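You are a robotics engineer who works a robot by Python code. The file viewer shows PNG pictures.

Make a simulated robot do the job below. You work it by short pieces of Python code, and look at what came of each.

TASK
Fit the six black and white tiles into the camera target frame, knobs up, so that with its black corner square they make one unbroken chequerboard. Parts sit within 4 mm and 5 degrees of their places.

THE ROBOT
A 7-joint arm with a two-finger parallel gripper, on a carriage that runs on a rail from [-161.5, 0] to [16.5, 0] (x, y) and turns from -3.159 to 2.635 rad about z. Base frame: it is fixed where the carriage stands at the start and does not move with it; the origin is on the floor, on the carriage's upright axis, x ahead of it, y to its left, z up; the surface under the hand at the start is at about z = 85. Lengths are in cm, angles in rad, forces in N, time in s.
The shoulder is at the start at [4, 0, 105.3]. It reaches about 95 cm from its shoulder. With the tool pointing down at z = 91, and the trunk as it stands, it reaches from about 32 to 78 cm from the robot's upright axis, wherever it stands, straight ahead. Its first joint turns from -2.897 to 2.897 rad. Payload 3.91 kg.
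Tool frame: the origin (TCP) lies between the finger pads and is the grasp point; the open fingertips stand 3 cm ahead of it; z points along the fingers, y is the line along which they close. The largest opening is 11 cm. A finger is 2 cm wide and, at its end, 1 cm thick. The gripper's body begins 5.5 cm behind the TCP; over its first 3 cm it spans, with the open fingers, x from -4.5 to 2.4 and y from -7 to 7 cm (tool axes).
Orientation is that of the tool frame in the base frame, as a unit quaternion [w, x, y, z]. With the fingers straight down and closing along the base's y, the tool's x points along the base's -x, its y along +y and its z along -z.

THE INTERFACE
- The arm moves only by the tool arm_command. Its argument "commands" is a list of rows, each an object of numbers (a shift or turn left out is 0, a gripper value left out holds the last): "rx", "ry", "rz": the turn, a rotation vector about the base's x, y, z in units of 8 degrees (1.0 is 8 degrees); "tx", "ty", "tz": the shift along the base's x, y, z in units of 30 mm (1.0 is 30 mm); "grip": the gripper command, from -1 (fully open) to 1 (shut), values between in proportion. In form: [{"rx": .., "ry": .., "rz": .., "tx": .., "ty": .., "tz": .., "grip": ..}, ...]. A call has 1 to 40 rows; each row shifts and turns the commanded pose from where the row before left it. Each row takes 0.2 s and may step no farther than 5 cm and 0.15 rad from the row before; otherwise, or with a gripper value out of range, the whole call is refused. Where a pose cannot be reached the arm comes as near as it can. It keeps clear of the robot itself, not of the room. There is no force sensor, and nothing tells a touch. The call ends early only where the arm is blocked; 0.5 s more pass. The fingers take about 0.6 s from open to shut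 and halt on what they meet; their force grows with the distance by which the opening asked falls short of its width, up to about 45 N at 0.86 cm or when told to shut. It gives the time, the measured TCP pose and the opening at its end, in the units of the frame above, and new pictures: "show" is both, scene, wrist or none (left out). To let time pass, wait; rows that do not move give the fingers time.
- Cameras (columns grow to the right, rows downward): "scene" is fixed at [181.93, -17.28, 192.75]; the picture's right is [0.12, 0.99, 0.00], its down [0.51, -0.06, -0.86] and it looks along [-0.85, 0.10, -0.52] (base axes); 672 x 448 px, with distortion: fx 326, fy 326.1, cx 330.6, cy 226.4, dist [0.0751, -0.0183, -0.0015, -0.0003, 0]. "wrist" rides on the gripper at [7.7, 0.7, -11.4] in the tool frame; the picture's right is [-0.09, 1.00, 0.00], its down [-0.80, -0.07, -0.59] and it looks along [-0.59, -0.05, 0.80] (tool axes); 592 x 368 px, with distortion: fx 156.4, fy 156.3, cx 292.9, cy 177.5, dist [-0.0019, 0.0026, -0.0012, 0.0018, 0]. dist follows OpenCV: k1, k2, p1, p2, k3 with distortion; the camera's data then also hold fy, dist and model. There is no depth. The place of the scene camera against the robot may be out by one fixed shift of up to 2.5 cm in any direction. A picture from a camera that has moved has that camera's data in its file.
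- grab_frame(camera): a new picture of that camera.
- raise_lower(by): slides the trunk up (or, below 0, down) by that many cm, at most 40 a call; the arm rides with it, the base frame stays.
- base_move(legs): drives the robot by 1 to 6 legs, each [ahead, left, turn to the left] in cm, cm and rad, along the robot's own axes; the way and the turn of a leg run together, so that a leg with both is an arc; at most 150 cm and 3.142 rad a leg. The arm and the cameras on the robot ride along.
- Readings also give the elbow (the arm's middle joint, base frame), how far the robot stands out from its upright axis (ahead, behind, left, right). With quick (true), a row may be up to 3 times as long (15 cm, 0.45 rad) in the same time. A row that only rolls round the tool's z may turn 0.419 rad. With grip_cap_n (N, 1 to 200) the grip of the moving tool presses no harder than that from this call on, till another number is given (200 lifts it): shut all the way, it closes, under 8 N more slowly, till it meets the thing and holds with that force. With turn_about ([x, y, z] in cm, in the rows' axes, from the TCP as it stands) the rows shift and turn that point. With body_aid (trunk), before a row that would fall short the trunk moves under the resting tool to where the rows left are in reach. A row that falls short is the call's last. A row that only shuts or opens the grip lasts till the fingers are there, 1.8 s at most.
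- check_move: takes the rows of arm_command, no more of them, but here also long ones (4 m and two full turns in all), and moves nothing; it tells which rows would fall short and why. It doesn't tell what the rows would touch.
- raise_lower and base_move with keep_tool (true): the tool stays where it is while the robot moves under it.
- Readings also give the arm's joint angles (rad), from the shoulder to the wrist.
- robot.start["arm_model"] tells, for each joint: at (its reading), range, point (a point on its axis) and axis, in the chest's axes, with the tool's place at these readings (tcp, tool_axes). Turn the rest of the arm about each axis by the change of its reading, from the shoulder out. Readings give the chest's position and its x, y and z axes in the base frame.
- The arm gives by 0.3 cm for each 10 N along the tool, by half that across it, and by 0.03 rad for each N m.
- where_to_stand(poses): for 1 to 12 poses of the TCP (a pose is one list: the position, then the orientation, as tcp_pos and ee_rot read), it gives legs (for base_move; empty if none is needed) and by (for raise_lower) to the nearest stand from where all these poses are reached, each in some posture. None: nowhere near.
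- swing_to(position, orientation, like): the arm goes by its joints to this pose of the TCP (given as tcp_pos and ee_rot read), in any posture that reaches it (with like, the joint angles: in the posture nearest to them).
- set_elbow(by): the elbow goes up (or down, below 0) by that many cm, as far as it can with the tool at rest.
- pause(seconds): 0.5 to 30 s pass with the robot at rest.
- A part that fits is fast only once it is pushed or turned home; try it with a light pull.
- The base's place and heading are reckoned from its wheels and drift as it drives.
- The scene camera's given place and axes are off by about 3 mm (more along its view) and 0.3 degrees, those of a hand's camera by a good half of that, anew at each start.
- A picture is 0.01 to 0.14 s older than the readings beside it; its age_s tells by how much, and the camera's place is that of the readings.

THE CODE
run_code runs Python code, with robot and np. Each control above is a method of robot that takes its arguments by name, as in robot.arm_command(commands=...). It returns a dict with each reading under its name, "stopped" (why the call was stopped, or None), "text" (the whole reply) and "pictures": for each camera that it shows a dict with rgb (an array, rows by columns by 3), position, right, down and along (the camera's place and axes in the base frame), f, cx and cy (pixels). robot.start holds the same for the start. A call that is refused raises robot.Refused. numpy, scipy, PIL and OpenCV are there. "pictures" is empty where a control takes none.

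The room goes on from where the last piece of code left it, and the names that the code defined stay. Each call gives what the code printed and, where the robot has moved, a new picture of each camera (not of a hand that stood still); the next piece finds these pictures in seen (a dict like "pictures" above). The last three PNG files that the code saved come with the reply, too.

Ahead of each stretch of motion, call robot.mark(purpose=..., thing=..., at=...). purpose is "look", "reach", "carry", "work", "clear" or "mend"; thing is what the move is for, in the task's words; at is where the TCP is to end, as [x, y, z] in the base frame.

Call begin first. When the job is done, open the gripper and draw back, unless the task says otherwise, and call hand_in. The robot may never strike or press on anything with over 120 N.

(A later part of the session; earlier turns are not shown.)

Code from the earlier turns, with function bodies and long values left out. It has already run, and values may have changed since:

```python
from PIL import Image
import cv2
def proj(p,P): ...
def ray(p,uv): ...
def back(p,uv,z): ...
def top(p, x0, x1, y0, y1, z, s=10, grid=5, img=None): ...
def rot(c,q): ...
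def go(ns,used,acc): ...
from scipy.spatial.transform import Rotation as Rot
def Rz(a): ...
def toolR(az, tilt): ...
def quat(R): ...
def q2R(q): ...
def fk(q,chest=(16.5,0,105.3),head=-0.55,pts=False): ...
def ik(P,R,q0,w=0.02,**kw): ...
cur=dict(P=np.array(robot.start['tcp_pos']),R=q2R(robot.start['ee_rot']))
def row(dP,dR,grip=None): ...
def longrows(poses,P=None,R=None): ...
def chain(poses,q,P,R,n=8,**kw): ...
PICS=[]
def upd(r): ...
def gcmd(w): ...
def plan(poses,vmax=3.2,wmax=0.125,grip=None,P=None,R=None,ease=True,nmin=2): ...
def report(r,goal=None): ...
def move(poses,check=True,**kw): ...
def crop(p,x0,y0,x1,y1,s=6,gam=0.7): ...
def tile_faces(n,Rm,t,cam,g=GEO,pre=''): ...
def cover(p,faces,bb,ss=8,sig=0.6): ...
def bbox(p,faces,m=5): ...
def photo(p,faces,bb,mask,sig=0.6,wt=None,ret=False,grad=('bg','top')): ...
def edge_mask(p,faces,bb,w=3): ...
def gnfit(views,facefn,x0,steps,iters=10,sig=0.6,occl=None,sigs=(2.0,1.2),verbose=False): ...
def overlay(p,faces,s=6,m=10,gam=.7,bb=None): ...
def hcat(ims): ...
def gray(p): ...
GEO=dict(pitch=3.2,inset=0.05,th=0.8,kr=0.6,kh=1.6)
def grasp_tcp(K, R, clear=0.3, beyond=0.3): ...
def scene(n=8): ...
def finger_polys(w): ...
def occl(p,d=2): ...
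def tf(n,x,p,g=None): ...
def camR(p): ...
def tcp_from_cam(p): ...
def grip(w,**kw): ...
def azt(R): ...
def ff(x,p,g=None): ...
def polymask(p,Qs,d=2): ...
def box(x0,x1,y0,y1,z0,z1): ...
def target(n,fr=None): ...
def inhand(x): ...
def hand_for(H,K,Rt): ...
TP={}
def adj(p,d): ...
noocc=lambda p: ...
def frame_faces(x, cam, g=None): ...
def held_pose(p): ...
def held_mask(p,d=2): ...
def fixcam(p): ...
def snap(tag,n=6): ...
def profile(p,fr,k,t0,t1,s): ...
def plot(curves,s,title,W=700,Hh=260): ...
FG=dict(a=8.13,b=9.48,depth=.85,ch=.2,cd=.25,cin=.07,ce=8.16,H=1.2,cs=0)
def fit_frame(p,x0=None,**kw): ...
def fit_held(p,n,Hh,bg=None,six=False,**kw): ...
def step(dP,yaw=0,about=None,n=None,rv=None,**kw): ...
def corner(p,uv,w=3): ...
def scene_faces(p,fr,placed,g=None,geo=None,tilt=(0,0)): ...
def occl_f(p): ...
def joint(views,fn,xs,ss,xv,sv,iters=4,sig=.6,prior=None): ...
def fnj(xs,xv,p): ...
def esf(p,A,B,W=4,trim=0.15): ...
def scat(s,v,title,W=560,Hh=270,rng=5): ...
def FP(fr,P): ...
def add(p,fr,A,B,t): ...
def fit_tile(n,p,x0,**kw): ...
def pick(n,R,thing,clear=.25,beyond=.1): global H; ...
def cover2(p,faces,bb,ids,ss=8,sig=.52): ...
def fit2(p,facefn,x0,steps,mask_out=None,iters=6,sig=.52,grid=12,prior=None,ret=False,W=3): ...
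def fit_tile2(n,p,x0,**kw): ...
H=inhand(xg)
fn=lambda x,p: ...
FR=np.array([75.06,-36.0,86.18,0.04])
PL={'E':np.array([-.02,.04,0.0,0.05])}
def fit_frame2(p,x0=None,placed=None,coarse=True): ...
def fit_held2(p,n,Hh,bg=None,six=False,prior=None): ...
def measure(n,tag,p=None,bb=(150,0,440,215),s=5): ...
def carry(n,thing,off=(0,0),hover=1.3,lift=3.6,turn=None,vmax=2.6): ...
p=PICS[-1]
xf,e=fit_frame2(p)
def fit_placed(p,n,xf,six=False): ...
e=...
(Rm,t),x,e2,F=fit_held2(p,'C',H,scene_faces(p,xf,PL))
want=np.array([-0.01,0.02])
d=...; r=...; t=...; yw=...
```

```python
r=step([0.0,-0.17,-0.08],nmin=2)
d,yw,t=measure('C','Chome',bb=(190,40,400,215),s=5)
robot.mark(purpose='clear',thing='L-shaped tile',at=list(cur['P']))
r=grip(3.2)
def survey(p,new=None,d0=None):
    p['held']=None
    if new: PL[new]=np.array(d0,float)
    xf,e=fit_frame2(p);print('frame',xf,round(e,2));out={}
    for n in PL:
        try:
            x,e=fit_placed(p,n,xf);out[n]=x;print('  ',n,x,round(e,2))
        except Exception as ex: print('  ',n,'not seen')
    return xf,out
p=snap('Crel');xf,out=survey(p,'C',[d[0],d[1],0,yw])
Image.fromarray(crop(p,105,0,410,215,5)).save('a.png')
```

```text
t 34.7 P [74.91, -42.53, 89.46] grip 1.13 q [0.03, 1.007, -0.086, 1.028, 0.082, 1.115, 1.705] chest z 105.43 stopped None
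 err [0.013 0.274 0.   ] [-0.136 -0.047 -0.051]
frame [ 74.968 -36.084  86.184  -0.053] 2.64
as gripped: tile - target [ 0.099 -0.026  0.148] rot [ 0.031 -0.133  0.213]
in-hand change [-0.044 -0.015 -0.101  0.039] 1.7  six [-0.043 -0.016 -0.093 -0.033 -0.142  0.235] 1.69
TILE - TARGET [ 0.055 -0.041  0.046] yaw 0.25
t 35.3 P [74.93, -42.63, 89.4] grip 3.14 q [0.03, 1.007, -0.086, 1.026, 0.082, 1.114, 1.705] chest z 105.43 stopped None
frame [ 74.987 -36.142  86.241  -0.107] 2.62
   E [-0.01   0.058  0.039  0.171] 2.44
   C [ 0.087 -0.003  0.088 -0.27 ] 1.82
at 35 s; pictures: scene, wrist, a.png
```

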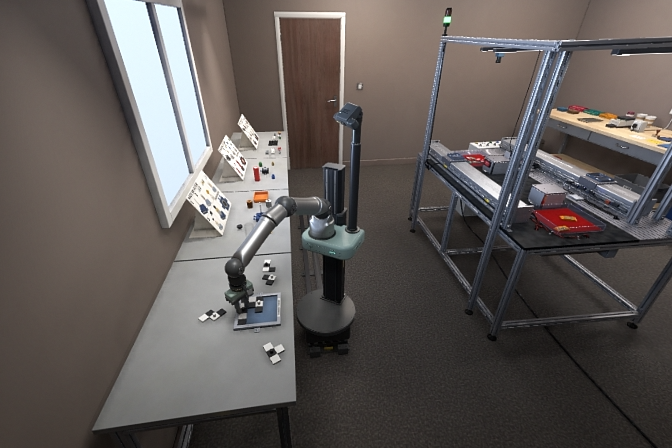

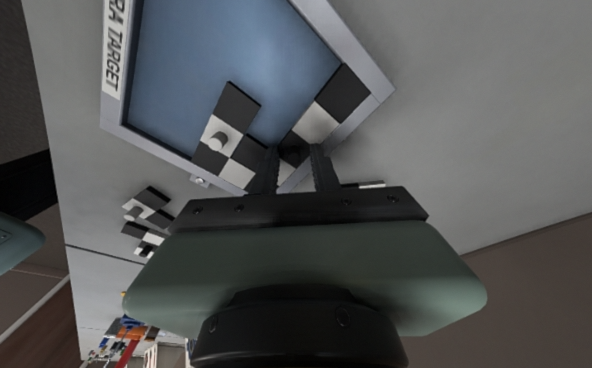

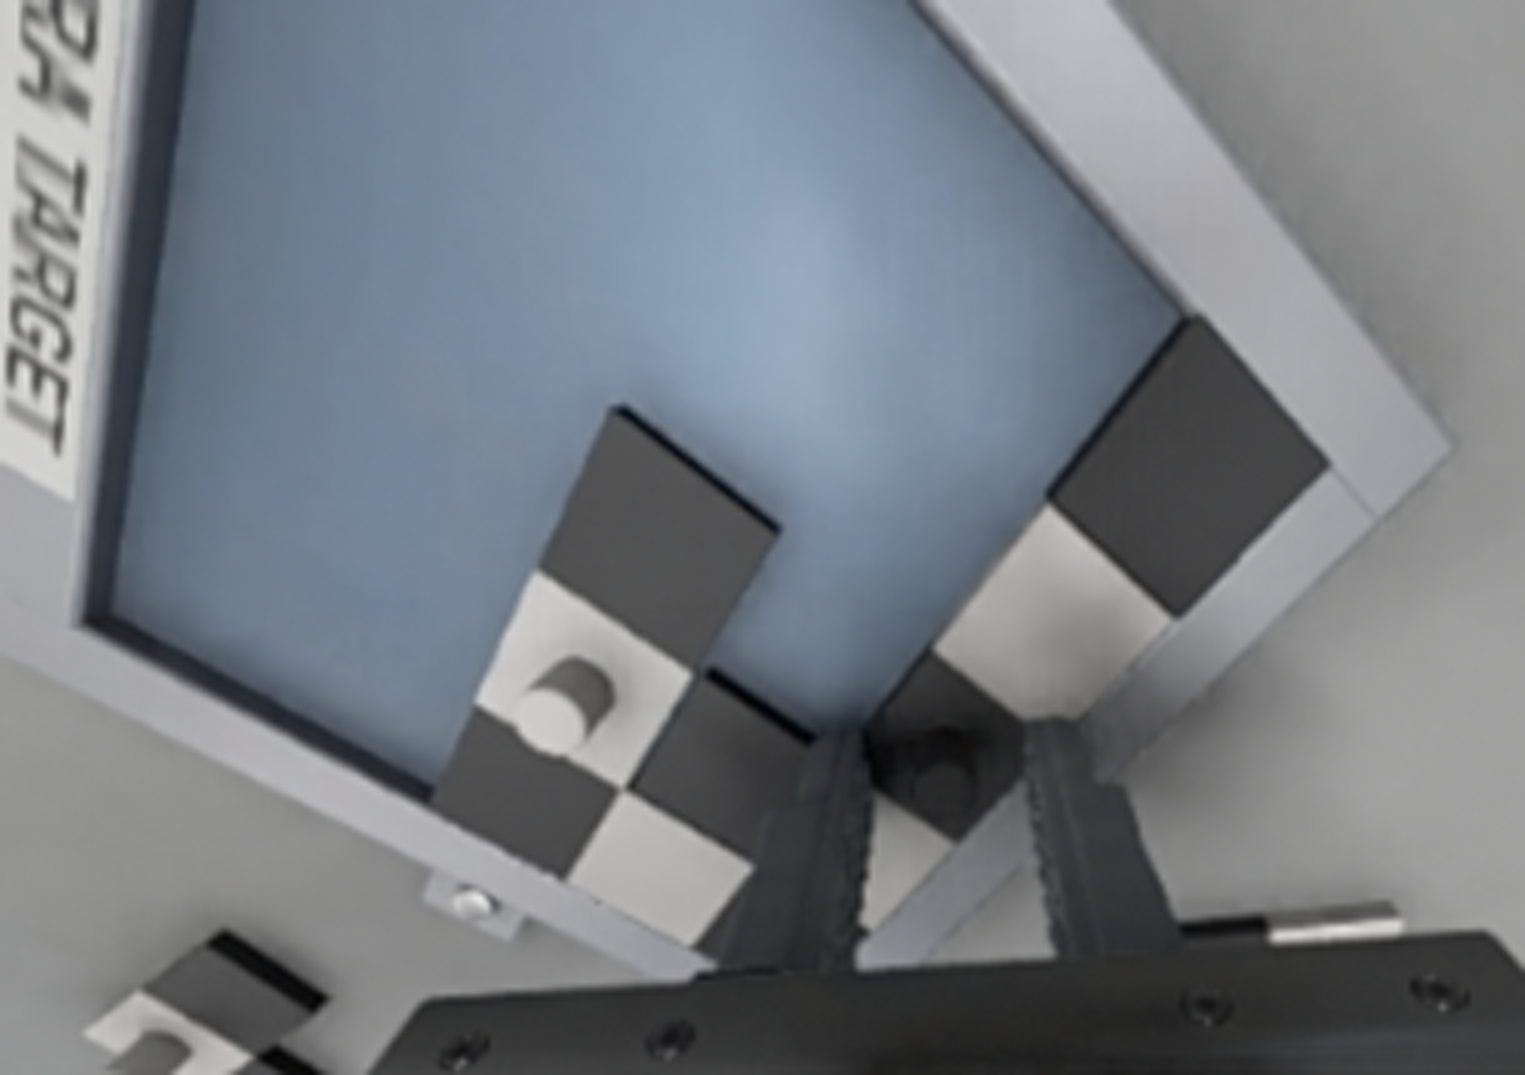

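```python
def fit_placed(p,n,xf,free_z=False):
    K,Rt=target(n,xf);s,tp,k=tile_faces(n,Rt,K,p['position'],GEO);near=polymask(p,[f[1] for f in s+tp],4)
    d0=np.array(PL.get(n,np.zeros(4)),float)
    return fit2(p,lambda x,p:scene_faces(p,xf,{**PL,n:x}),d0,[.03,.03,.06,.3],occl_f(p)|~near,iters=8,prior=[1,1,1 if free_z else .005,10])
print(fit_placed(p,'C',xf))
PL['C']=np.array([.055,-.03,0,-.15]);FR=np.array([75.02,-36.05,86.19,0.03])
def locate(n,p):
    q=dict(p);q['rgb']=cv2.GaussianBlur(p['rgb'],(0,0),2.)
    x,e=fit2(q,lambda x,p:tf(n,x,p),TP[n],[.1,.1,.15,1.],occl(p),iters=6,sig=2.1,grid=40,W=5,prior=[5,5,.1,30])
    x,e=fit_tile2(n,p,x,iters=8);print(n,'found',x,round(e,2),'moved',x-TP[n]);TP[n]=x
    Image.fromarray(overlay(p,tf(n,x,p),6)).save('a.png');return e
def approach(n,R,thing,up=3.3,back=0.0,turn=None,clear=.25,beyond=.1,w=3.2):
    G=grasp_tcp(TP[n][:3],R,clear=clear,beyond=beyond);pre=G+[0,0,up]-back*R[:,2]
    P0,R0_=cur['P'],cur['R'];rv=Rot.from_matrix(R@R0_.T).as_rotvec()
    Rm=lambda f:Rot.from_rotvec(rv*f).as_matrix()@R0_
    a=P0+[0,0,2.6];mid=(a+pre)/2;mid[2]=max(a[2],pre[2])+1.6
    robot.mark(purpose='reach',thing=thing,at=list(G))
    r=move([(a,R0_),(mid,Rm(.55)),(pre,R)],vmax=2.9,grip=w)
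    if r: p=snap(n+'pre');locate(n,p)
    return r
TP['A']=np.array([42.9,-33.95,85.68,-5.0])
r=approach('A',toolR(130,0),'second L-shaped tile')
```

```text
(array([ 0.077, -0.034,  0.005, -0.153]), np.float64(1.8011635103945245))
t 38.8 P [42.87, -33.89, 91.89] grip 3.15 q [0.6, 0.332, 0.239, 2.227, -0.129, 0.592, 0.037] chest z 105.2 stopped None
 err [-0.03  0.06 -0.34] [ 0.062 -0.408 -0.055]
A found [ 43.252 -34.038  85.724  -5.226] 1.67 moved [ 0.352 -0.088  0.044 -0.226]
at 39 s; pictures: scene, wrist, a.png
```

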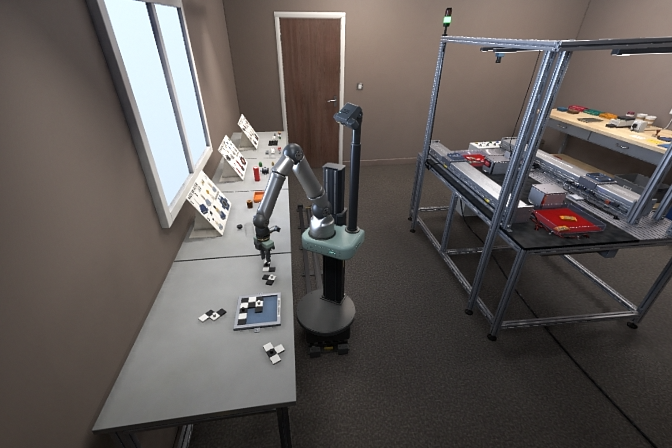

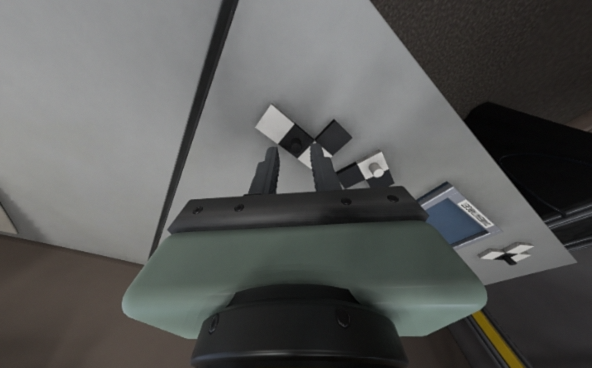

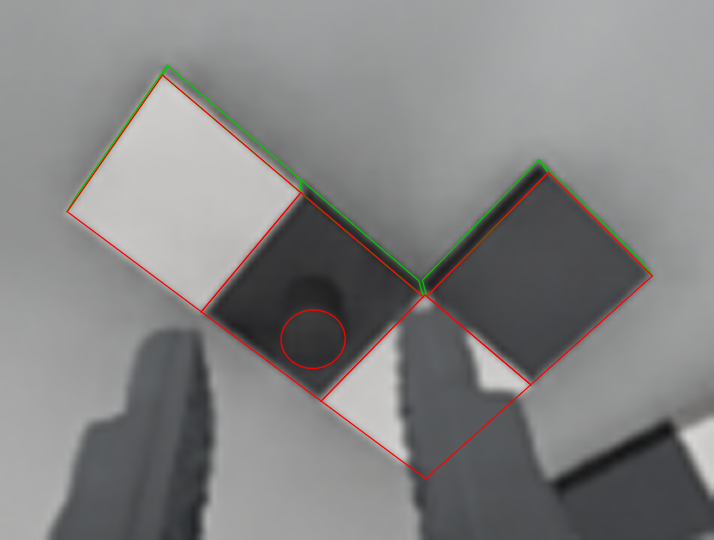

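```python
def pick(n,R,thing,clear=.25,beyond=.1):
    global H
    x=TP[n];G=grasp_tcp(x[:3],R,clear=clear,beyond=beyond)
    robot.mark(purpose='reach',thing=thing,at=list(G))
    r=move([(G,R)],vmax=1.3)
    if r is None: return
    pa=snap(n+'at');e=locate(n,pa);xa=TP[n];kb=cur['R'].T@(xa[:3]-cur['P']);want=R.T@(x[:3]-G)
    print('knob in hand',kb,'wanted',want)
    if np.abs(kb-want).max()>0.3 or e>4: print('NOT GRIPPED');return
    r=grip(0)
    p=snap(n+'grip');x,e=fit_tile2(n,p,xa,iters=8);H=inhand(x);print('gripped',x,round(e,2),H[1]);p['held']=(n,H)
    Image.fromarray(hcat([overlay(pa,tf(n,xa,pa),7),overlay(p,tf(n,x,p),7)])).save('b.png')
    return 1.0<r['grip_width']<1.3 and e<4
ok=pick('A',toolR(azt(cur['R']),0),'second L-shaped tile')
if ok:
    r=carry('A','second L-shaped tile',off=(.07,0),hover=1.55)
    if r: d,yw,t=measure('A','Ahover',bb=(150,20,440,215))
```

```text
t 39.8 P [43.07, -34.02, 88.96] grip 3.15 q [0.572, 0.403, 0.215, 2.234, -0.159, 0.518, 0.07] chest z 105.2 stopped None
 err [-0.182  0.018 -0.014] [ 0.111 -0.305 -0.014]
A found [ 43.21  -33.944  85.597  -5.145] 1.71 moved [-0.042  0.094 -0.128  0.081]
knob in hand [-0.088  0.014  3.355] wanted [0.   0.   3.25]
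t 40.4 P [43.07, -34.02, 88.96] grip 1.16 q [0.572, 0.403, 0.215, 2.234, -0.159, 0.517, 0.07] chest z 105.2 stopped None
gripped [ 43.188 -33.957  85.583  -5.087] 1.75 [-0.091 -0.009  3.372]
turn 5.1 az 135.1
t 44.3 P [78.23, -39.26, 91.08] grip 1.16 q [0.113, 1.018, 0.244, 0.974, -0.222, 1.169, 0.319] chest z 105.25 stopped None
 err [ 0.012 -0.072 -0.032] [-0.006  0.067 -0.119]
frame [ 75.129 -36.123  86.249  -0.183] 2.41
as gripped: tile - target [-0.003 -0.026  1.628] rot [-0.073  0.031  0.146]
in-hand change [-0.001  0.017  0.017  0.021] 1.46  six [ 0.001  0.009  0.015  0.171 -0.354 -0.644] 1.45
TILE - TARGET [-0.004 -0.008  1.645] yaw 0.17
at 44 s; pictures: scene, wrist, b.png, a.png
```

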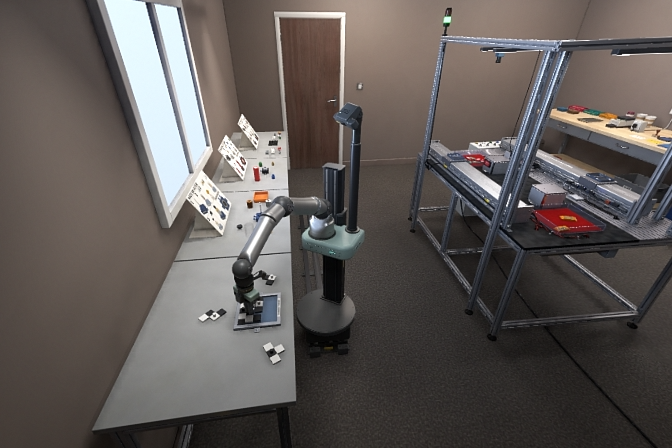

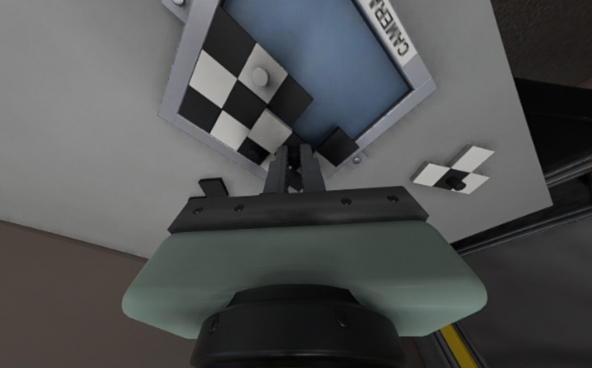

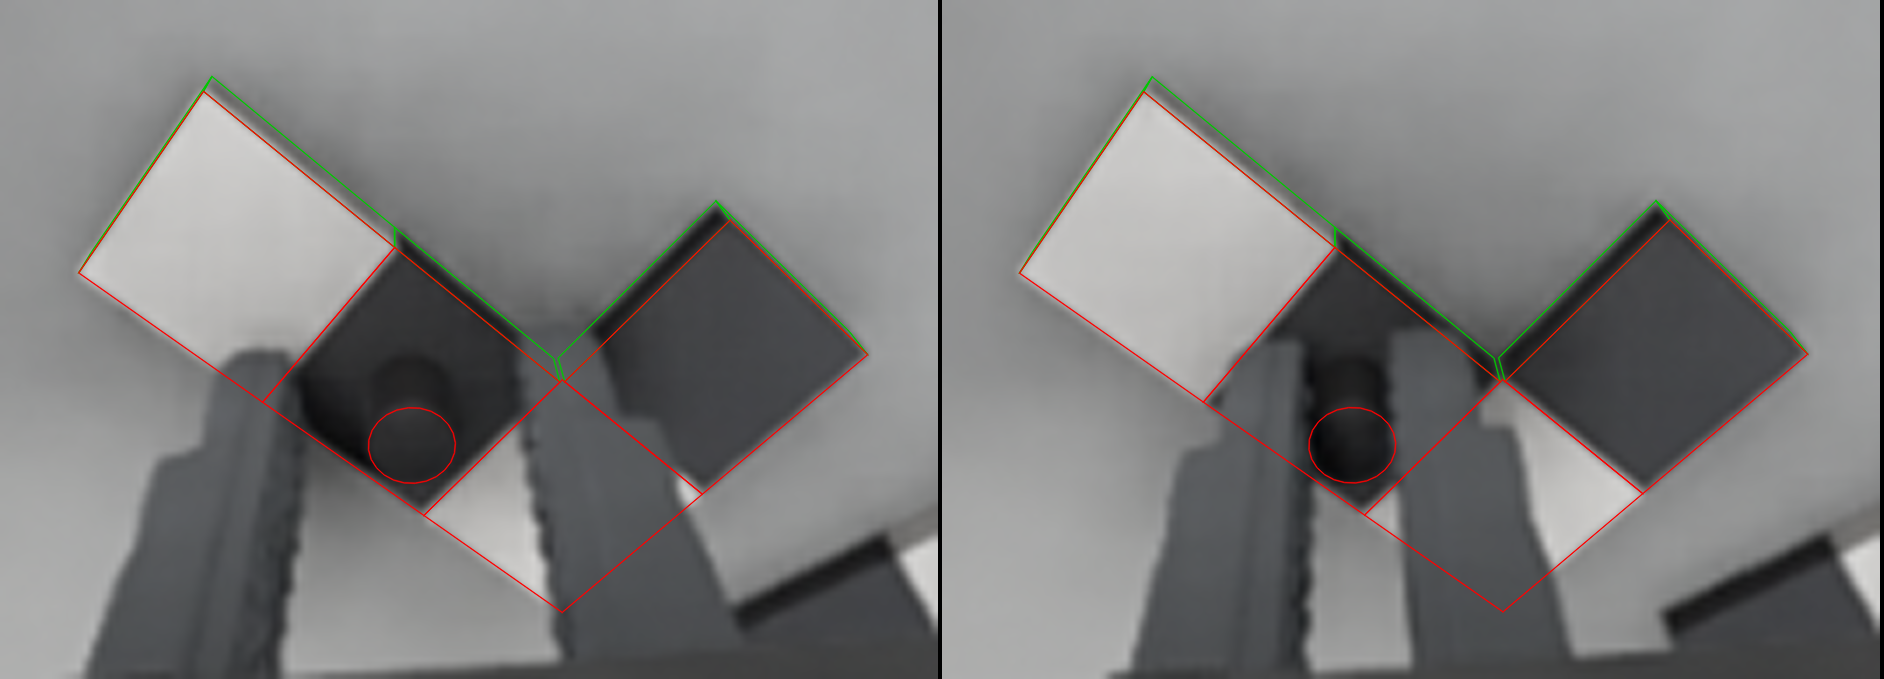

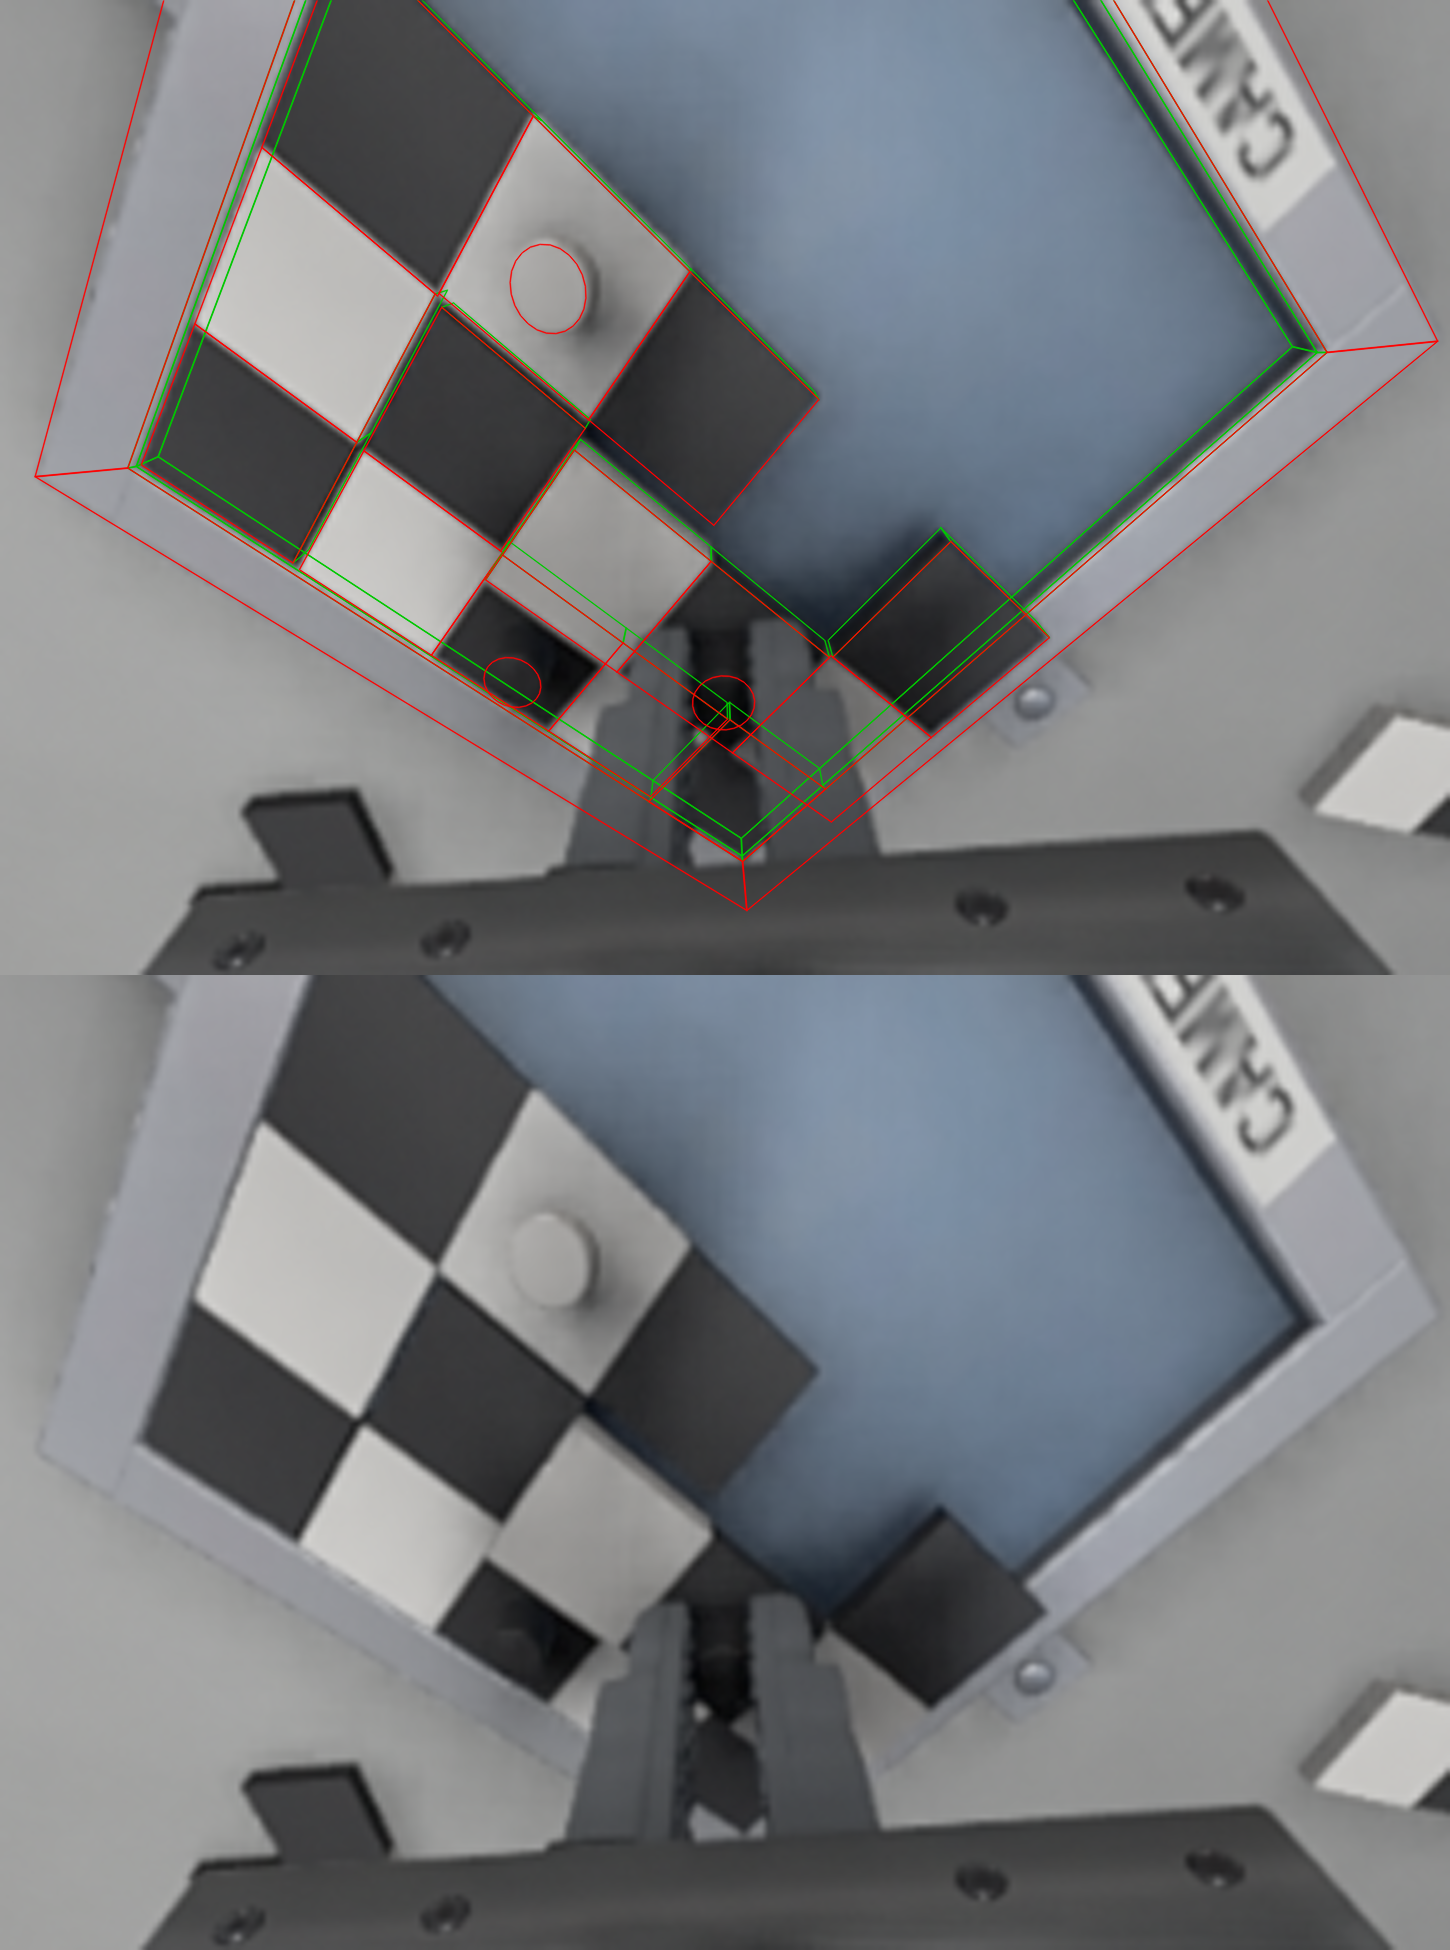

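```python
p=PICS[-1];xf,e=fit_frame2(p)
for n in PL: print(n,fit_placed(p,n,xf))
want=np.array([0.065,0.01])
r=step([*(want-d[:2]),-(d[2]-0.93)],yaw=-0.1,about=t,vmax=0.4)
d,yw,t=measure('A','Arim',bb=(190,40,400,215))
if np.abs(d[:2]-want).max()<0.05 and abs(yw)<0.5:
    r=step([*((want-d[:2])*.5),-d[2]-0.03],vmax=0.35)
    d,yw,t=measure('A','Adown',bb=(190,40,400,215))
```

```text
E (array([-0.029,  0.055,  0.005,  0.256]), np.float64(2.1460215708466364))
C (array([ 0.057, -0.033, -0.001, -0.159]), np.float64(2.154303680846305))
t 45.3 P [78.29, -39.16, 90.49] grip 1.16 q [0.112, 1.028, 0.243, 0.972, -0.222, 1.159, 0.321] chest z 105.25 stopped None
 err [-0.022  0.116 -0.044] [0.067 0.036 0.049]
frame [ 75.161 -36.095  86.206  -0.235] 2.38
as gripped: tile - target [0.114 0.06  0.935] rot [-0.092  0.025  0.154]
in-hand change [-0.     0.011  0.017 -0.035] 1.34  six [ 0.002  0.006  0.017  0.131 -0.393 -0.651] 1.36
TILE - TARGET [0.114 0.071 0.951] yaw 0.12
at 45 s; pictures: scene, wrist, a.png
```

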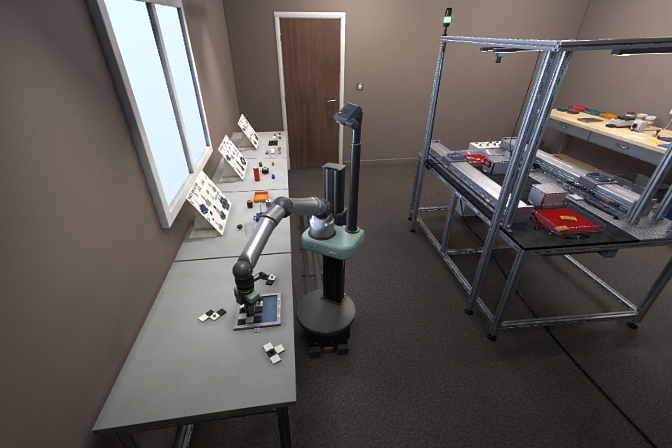

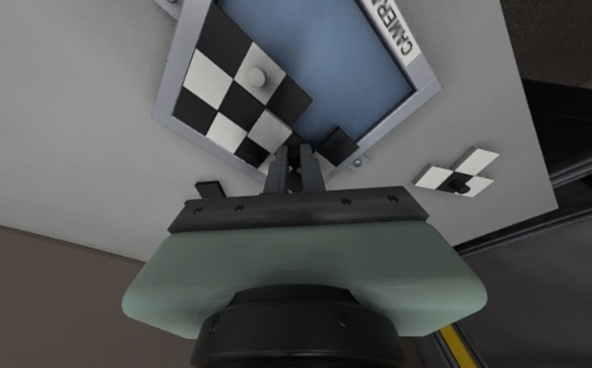

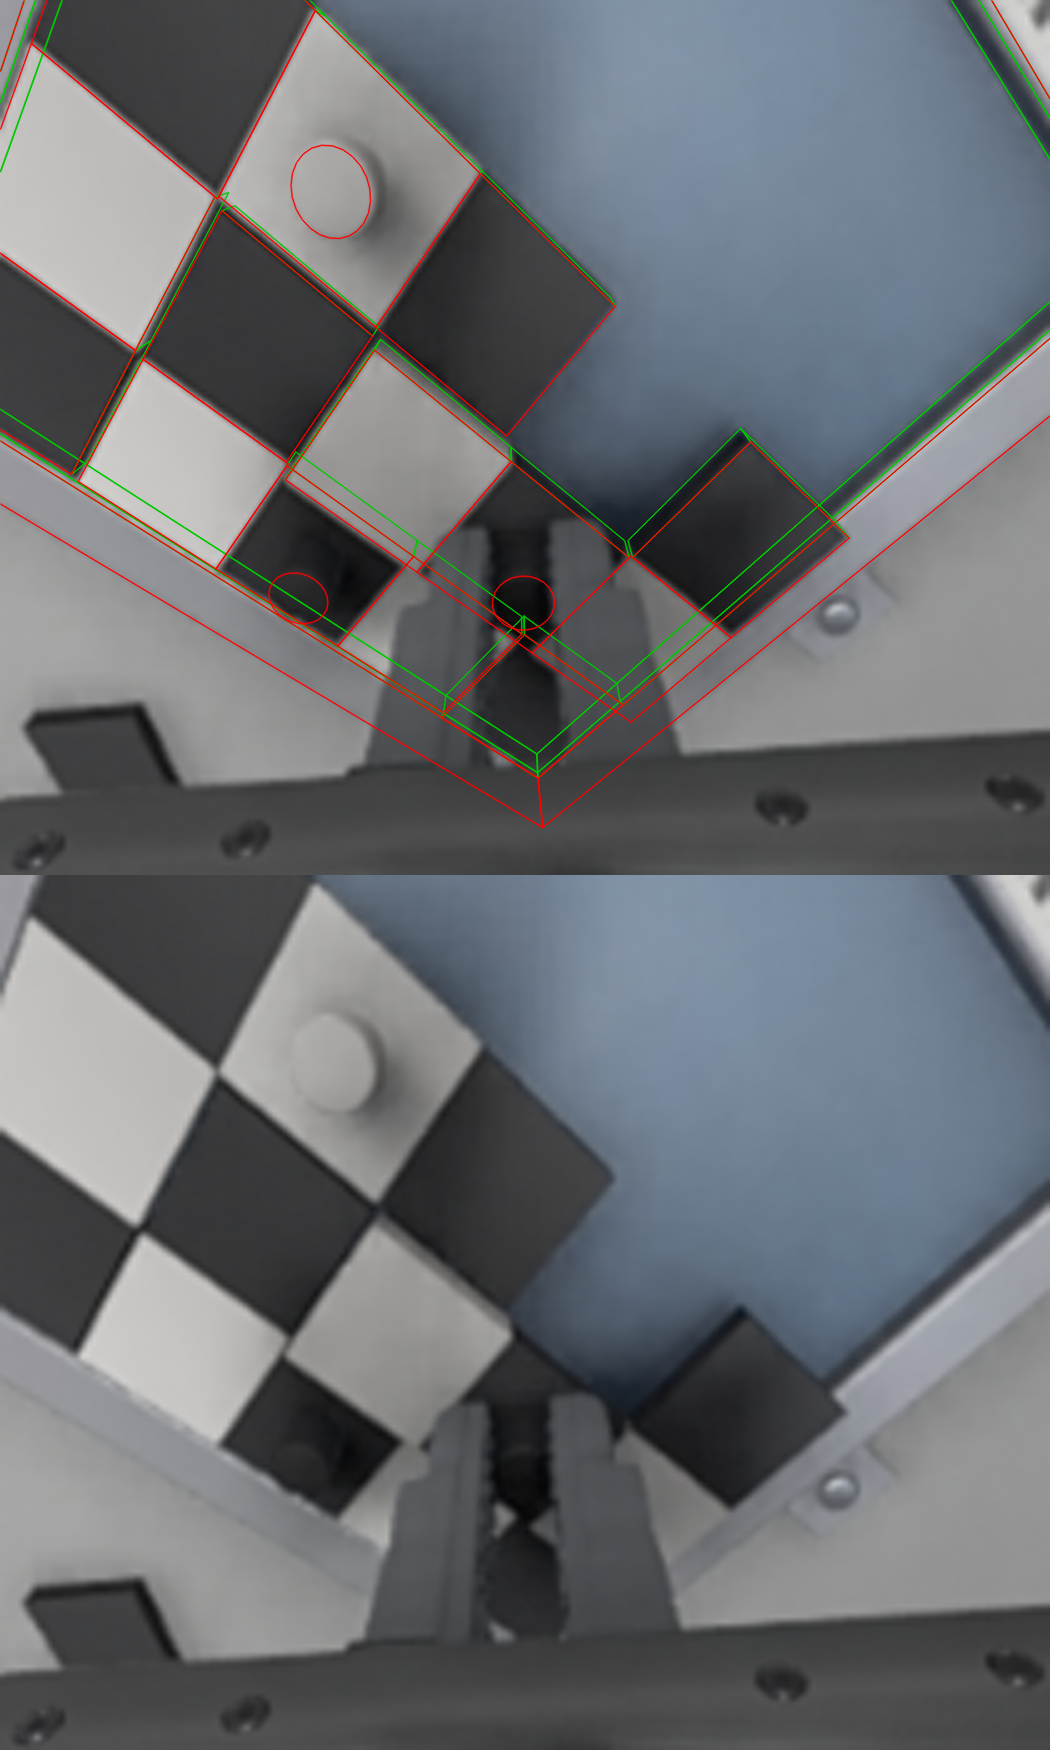

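```python
want=np.array([0.03,0.01])
r=step([-0.095,-0.08,-0.05],nmin=1)
d,yw,t=measure('A','Arim2',bb=(190,40,400,215))
if abs(d[0]-want[0])<0.045 and abs(d[1]-want[1])<0.08 and abs(yw)<0.5:
    r=step([0,0,-d[2]-0.03],vmax=0.35)
    d,yw,t=measure('A','Adown',bb=(190,40,400,215))
```

```text
t 45.9 P [78.23, -39.34, 90.52] grip 1.16 q [0.113, 1.028, 0.243, 0.974, -0.222, 1.159, 0.319] chest z 105.25 stopped None
 err [-0.065 -0.078  0.058] [ 0.087  0.043 -0.008]
frame [ 75.114 -36.224  86.378  -0.106] 2.39
as gripped: tile - target [ 0.03  -0.07   0.903] rot [-0.232 -0.05   0.179]
in-hand change [ 0.004  0.005  0.001 -0.024] 1.37  six [ 0.004  0.004  0.009  0.086 -0.58  -0.621] 1.38
TILE - TARGET [ 0.034 -0.065  0.904] yaw 0.16
t 47.0 P [78.27, -39.19, 89.56] grip 1.16 q [0.112, 1.038, 0.239, 0.979, -0.223, 1.143, 0.321] chest z 105.25 stopped None
 err [ 0.009  0.236 -0.159] [ 0.12   0.161 -0.163]
frame [ 75.225 -36.263  86.231  -0.012] 2.5
as gripped: tile - target [ 0.012 -0.04   0.005] rot [-0.089  0.073  0.09 ]
in-hand change [ 0.011 -0.01  -0.05   0.087] 1.49  six [ 0.01  -0.01  -0.047  0.148 -0.017 -0.371] 1.48
TILE - TARGET [ 0.024 -0.05  -0.045] yaw 0.18
at 47 s; pictures: scene, wrist, a.png
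```

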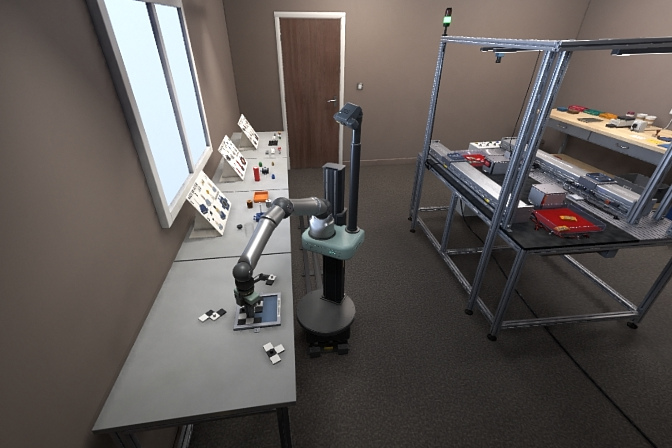

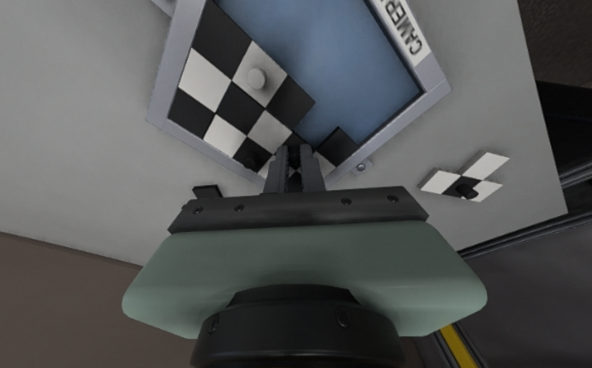

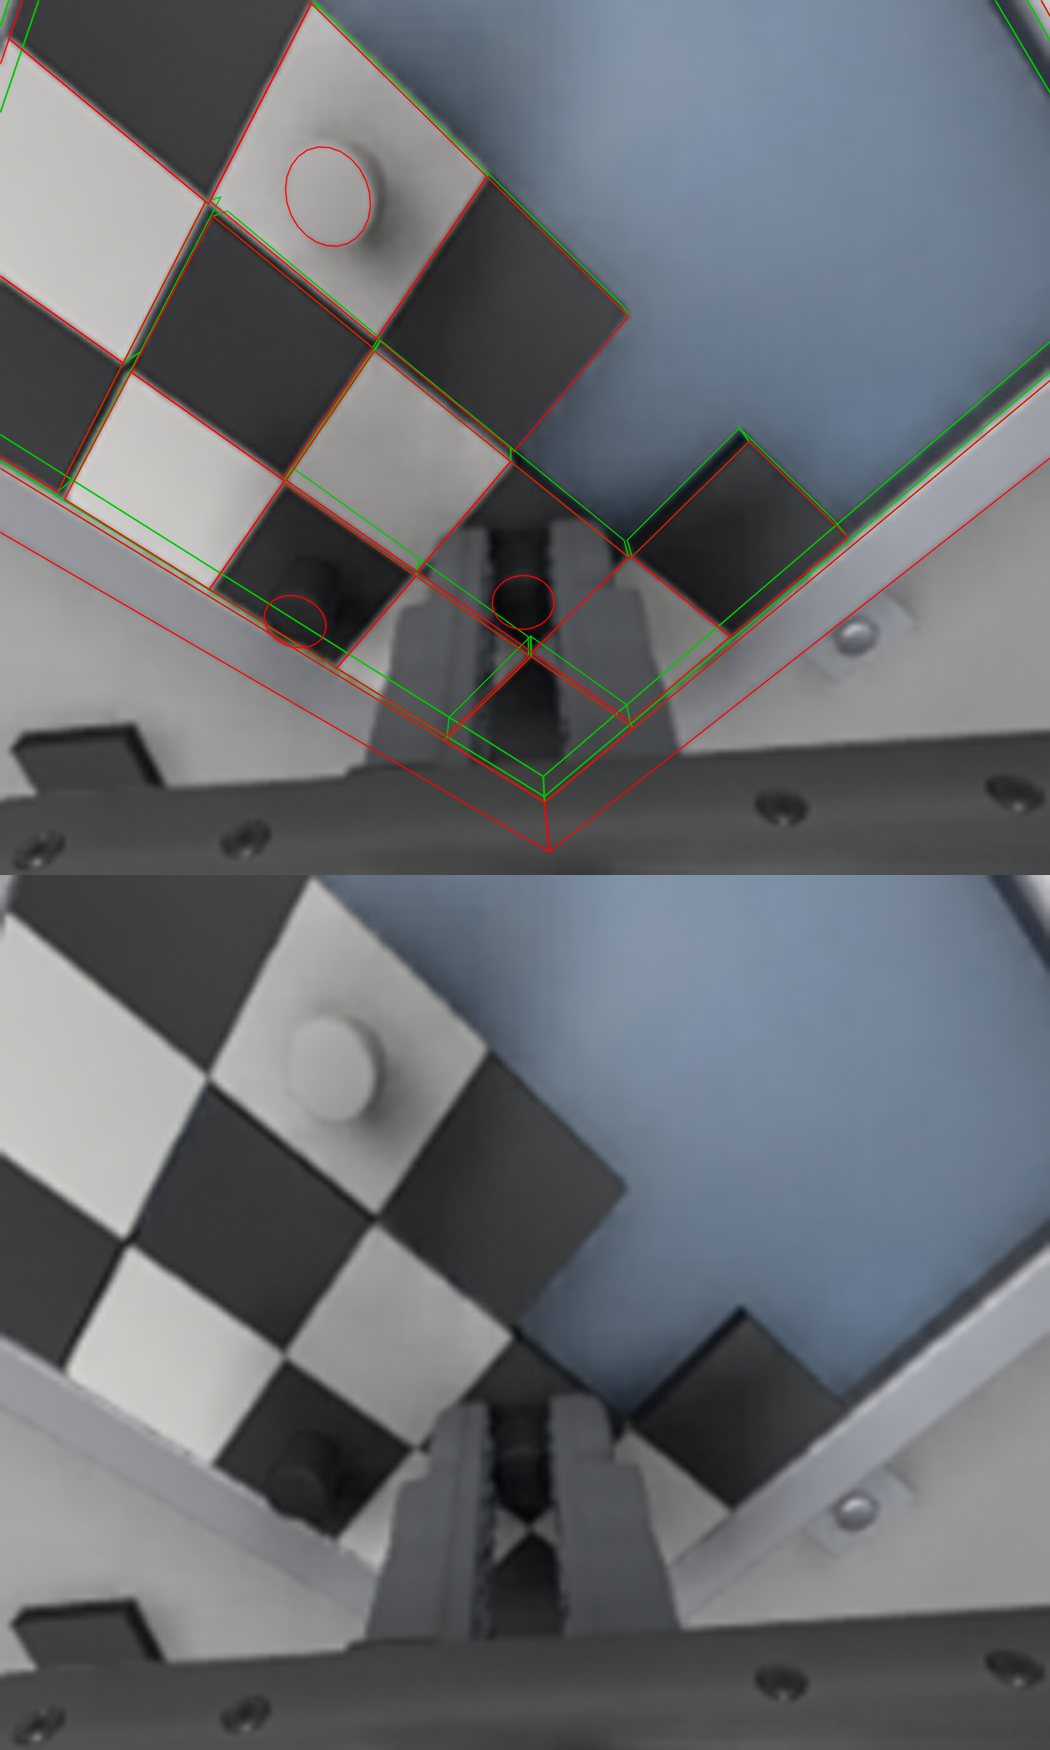

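```python
robot.mark(purpose='clear',thing='second L-shaped tile',at=list(cur['P']))
r=grip(2.9)
p=snap('Arel');xf,out=survey(p,'A',[0.02,-.045,0,.15])
print('A height',fit_placed(p,'A',xf,True))
for n in out: PL[n]=(PL[n]+out[n])/2*[1,1,0,1]
print(PL)
Image.fromarray(crop(p,140,0,460,215,5)).save('c.png')
TP['D']=np.array([76.1,-54.45,85.68,-44.2])
r=approach('D',toolR(168,-12),'S-shaped tile',up=2.6,back=0.6,beyond=-.78)
```

```text
t 47.5 P [78.16, -39.31, 89.49] grip 2.96 q [0.112, 1.038, 0.239, 0.981, -0.223, 1.141, 0.321] chest z 105.24 stopped None
frame [ 75.11  -36.209  86.283  -0.142] 2.38
   E [-0.031  0.054  0.002  0.243] 2.27
   C [ 0.054 -0.028 -0.009 -0.002] 2.18
   A [ 0.024 -0.02   0.001  0.321] 1.35
A height (array([ 0.022, -0.025, -0.021,  0.348]), np.float64(1.3710736566332133))
{'E': array([-0.026,  0.047,  0.   ,  0.147]), 'C': array([ 0.054, -0.029, -0.   , -0.076]), 'A': array([ 0.022, -0.032,  0.   ,  0.236])}
t 49.6 P [75.56, -54.26, 91.99] grip 3.13 q [0.333, 1.19, 0.384, 0.634, -0.262, 1.176, -0.496] chest z 105.25 stopped None
 err [-0.002  0.076 -0.269] [0.129 0.21  0.003]
D found [ 76.302 -54.512  85.704 -44.382] 1.7 moved [ 0.202 -0.062  0.024 -0.182]
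at 50 s; pictures: scene, wrist, c.png, a.png
```

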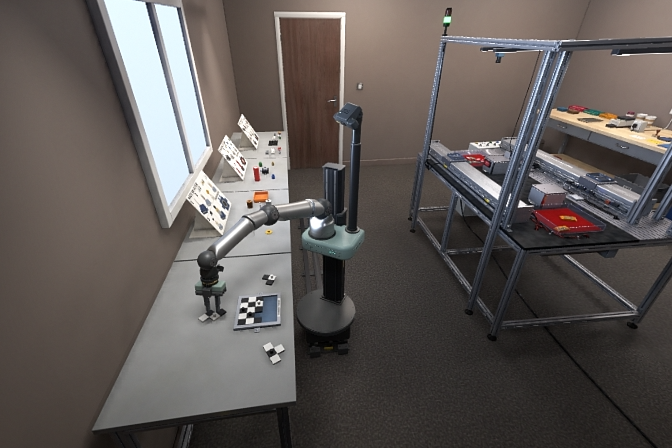

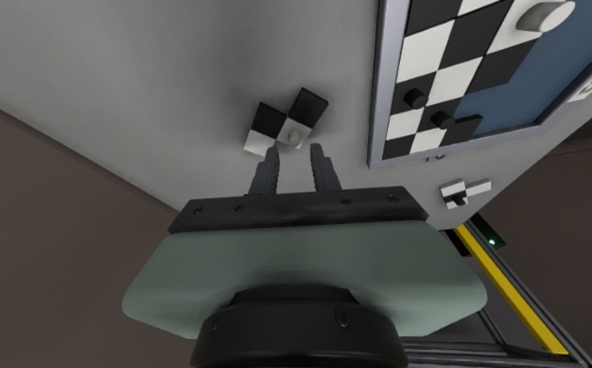

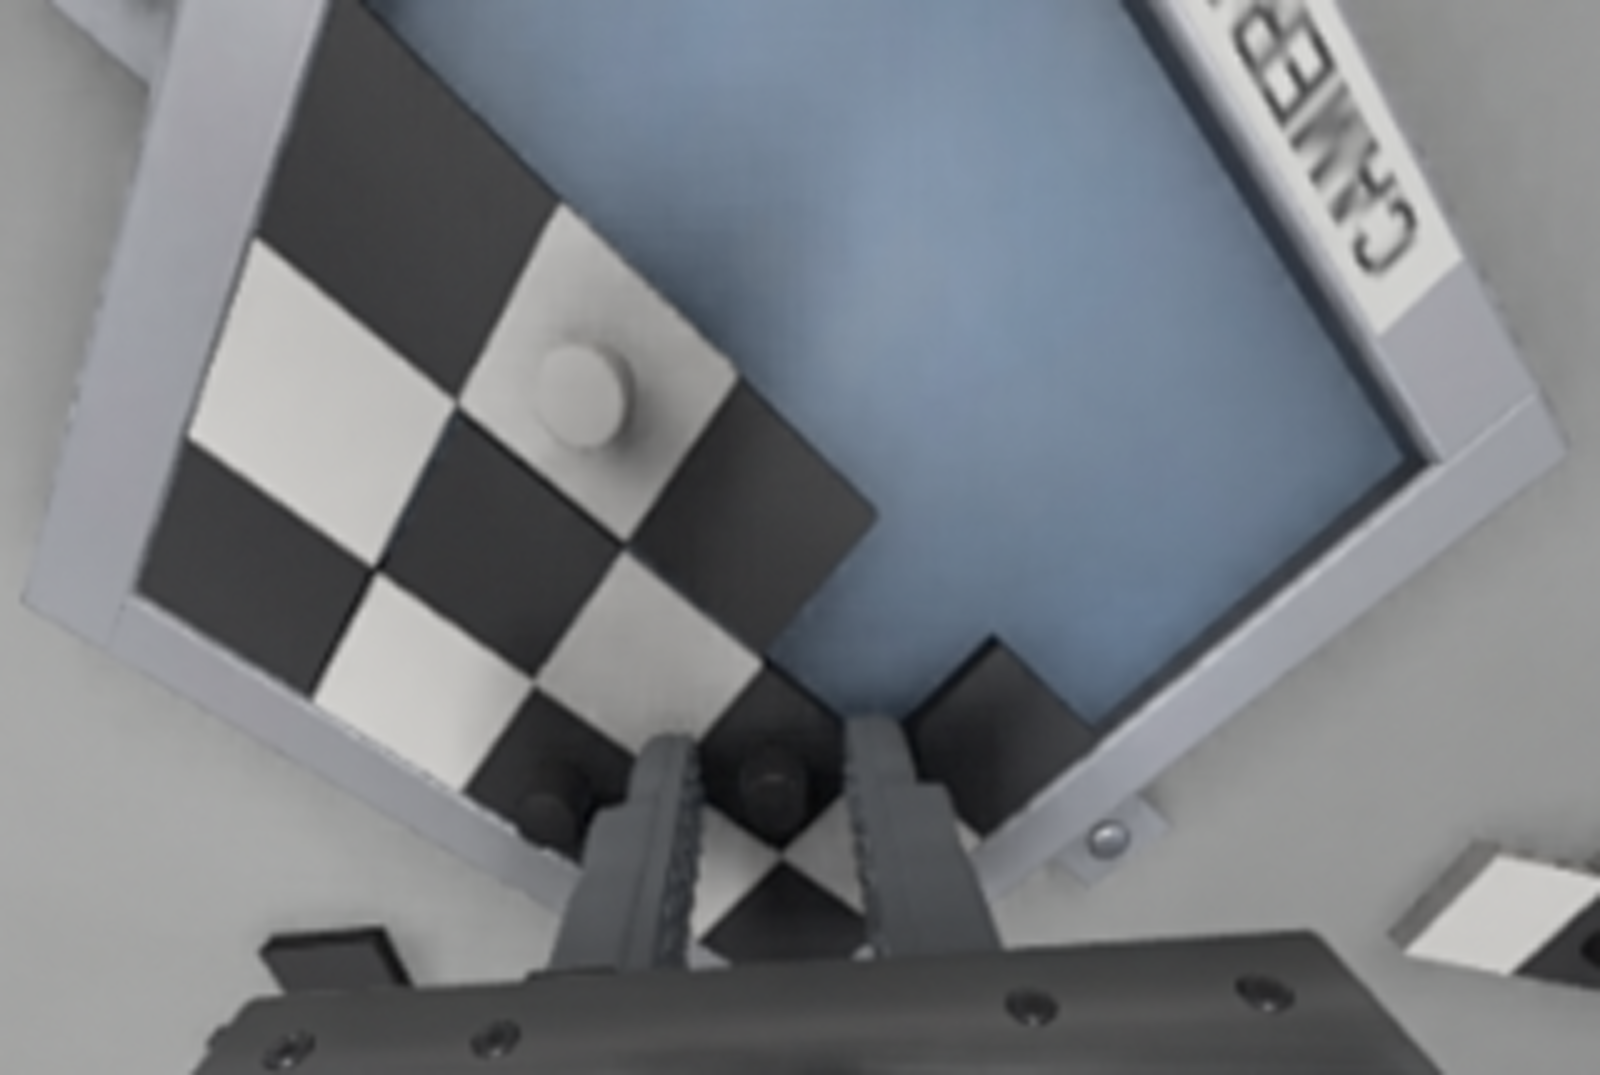

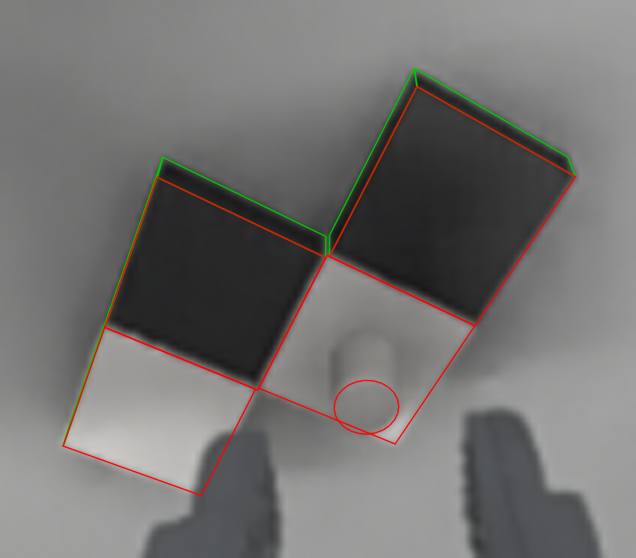

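```python
def carry(n,thing,off=(0,0),hover=1.3,lift=3.6,turn=None,vmax=2.6):
    K,Rt=target(n);Gh=hand_for(H,K+[off[0],off[1],hover],Rt)
    P0,R0_=cur['P'],cur['R'];k0=P0+R0_@H[1];k1=K+[off[0],off[1],0];Rt0=R0_@H[0]
    da=(np.degrees(np.arctan2(Rt[1,0],Rt[0,0])-np.arctan2(Rt0[1,0],Rt0[0,0]))+180)%360-180 if turn is None else turn
    zt=FR[2]+lift;poses=[]
    for f,fa,z in [(0.02,0,k0[2]+2.6),(.25,.27,zt+.6),(.5,.55,zt+1.0),(.75,.82,zt+.8),(.99,1,zt-.1)]:
        k=k0+(k1-k0)*f;k[2]=z;poses.append(hand_for(H,k,Rz(da*fa)@Rt0))
    poses.append(Gh);print('turn',round(da,1),'az',round(azt(Gh[1]),1))
    robot.mark(purpose='carry',thing=thing,at=list(Gh[0]-[0,0,hover]))
    return move(poses,vmax=vmax,wmax=0.125)
FR=np.array([75.1,-36.12,86.21,-0.05])
ok=pick('D',toolR(azt(cur['R']),-12),'S-shaped tile',beyond=-.78)
if ok:
    r=carry('D','S-shaped tile',off=(0,0),hover=1.55,vmax=2.2)
    if r: d,yw,t=measure('D','Dhover',bb=(150,20,440,215))
```

```text
t 50.6 P [75.94, -54.32, 89.07] grip 3.13 q [0.326, 1.237, 0.377, 0.623, -0.264, 1.138, -0.497] chest z 105.25 stopped None
 err [ 0.054  0.104 -0.026] [ 0.129  0.21  -0.054]
D found [ 76.246 -54.436  85.639 -44.53 ] 1.69 moved [-0.056  0.076 -0.065 -0.148]
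knob in hand [0.343 0.028 3.396] wanted [ 0.289 -0.     3.407]
t 51.2 P [75.93, -54.29, 89.06] grip 1.12 q [0.326, 1.229, 0.372, 0.639, -0.267, 1.124, -0.492] chest z 105.25 stopped None
gripped [ 76.418 -54.43   85.562 -44.593] 1.66 [0.351 0.004 3.385]
turn -45.5 az 122.6
t 54.5 P [81.26, -32.68, 91.19] grip 1.12 q [-0.077, 0.887, 0.108, 1.23, -0.264, 0.874, 0.726] chest z 105.45 stopped None
 err [-0.07  -0.073  0.046] [ 0.209  0.111 -0.061]
frame [ 75.103 -36.113  86.221  -0.149] 2.39
as gripped: tile - target [-0.171 -0.074  1.637] rot [0.218 0.12  0.112]
in-hand change [-0.001  0.007 -0.004  0.121] 1.45  six [-0.006  0.033  0.026  0.103  0.397  0.456] 1.39
TILE - TARGET [-0.172 -0.067  1.633] yaw 0.23
at 54 s; pictures: scene, wrist, b.png, a.png
```

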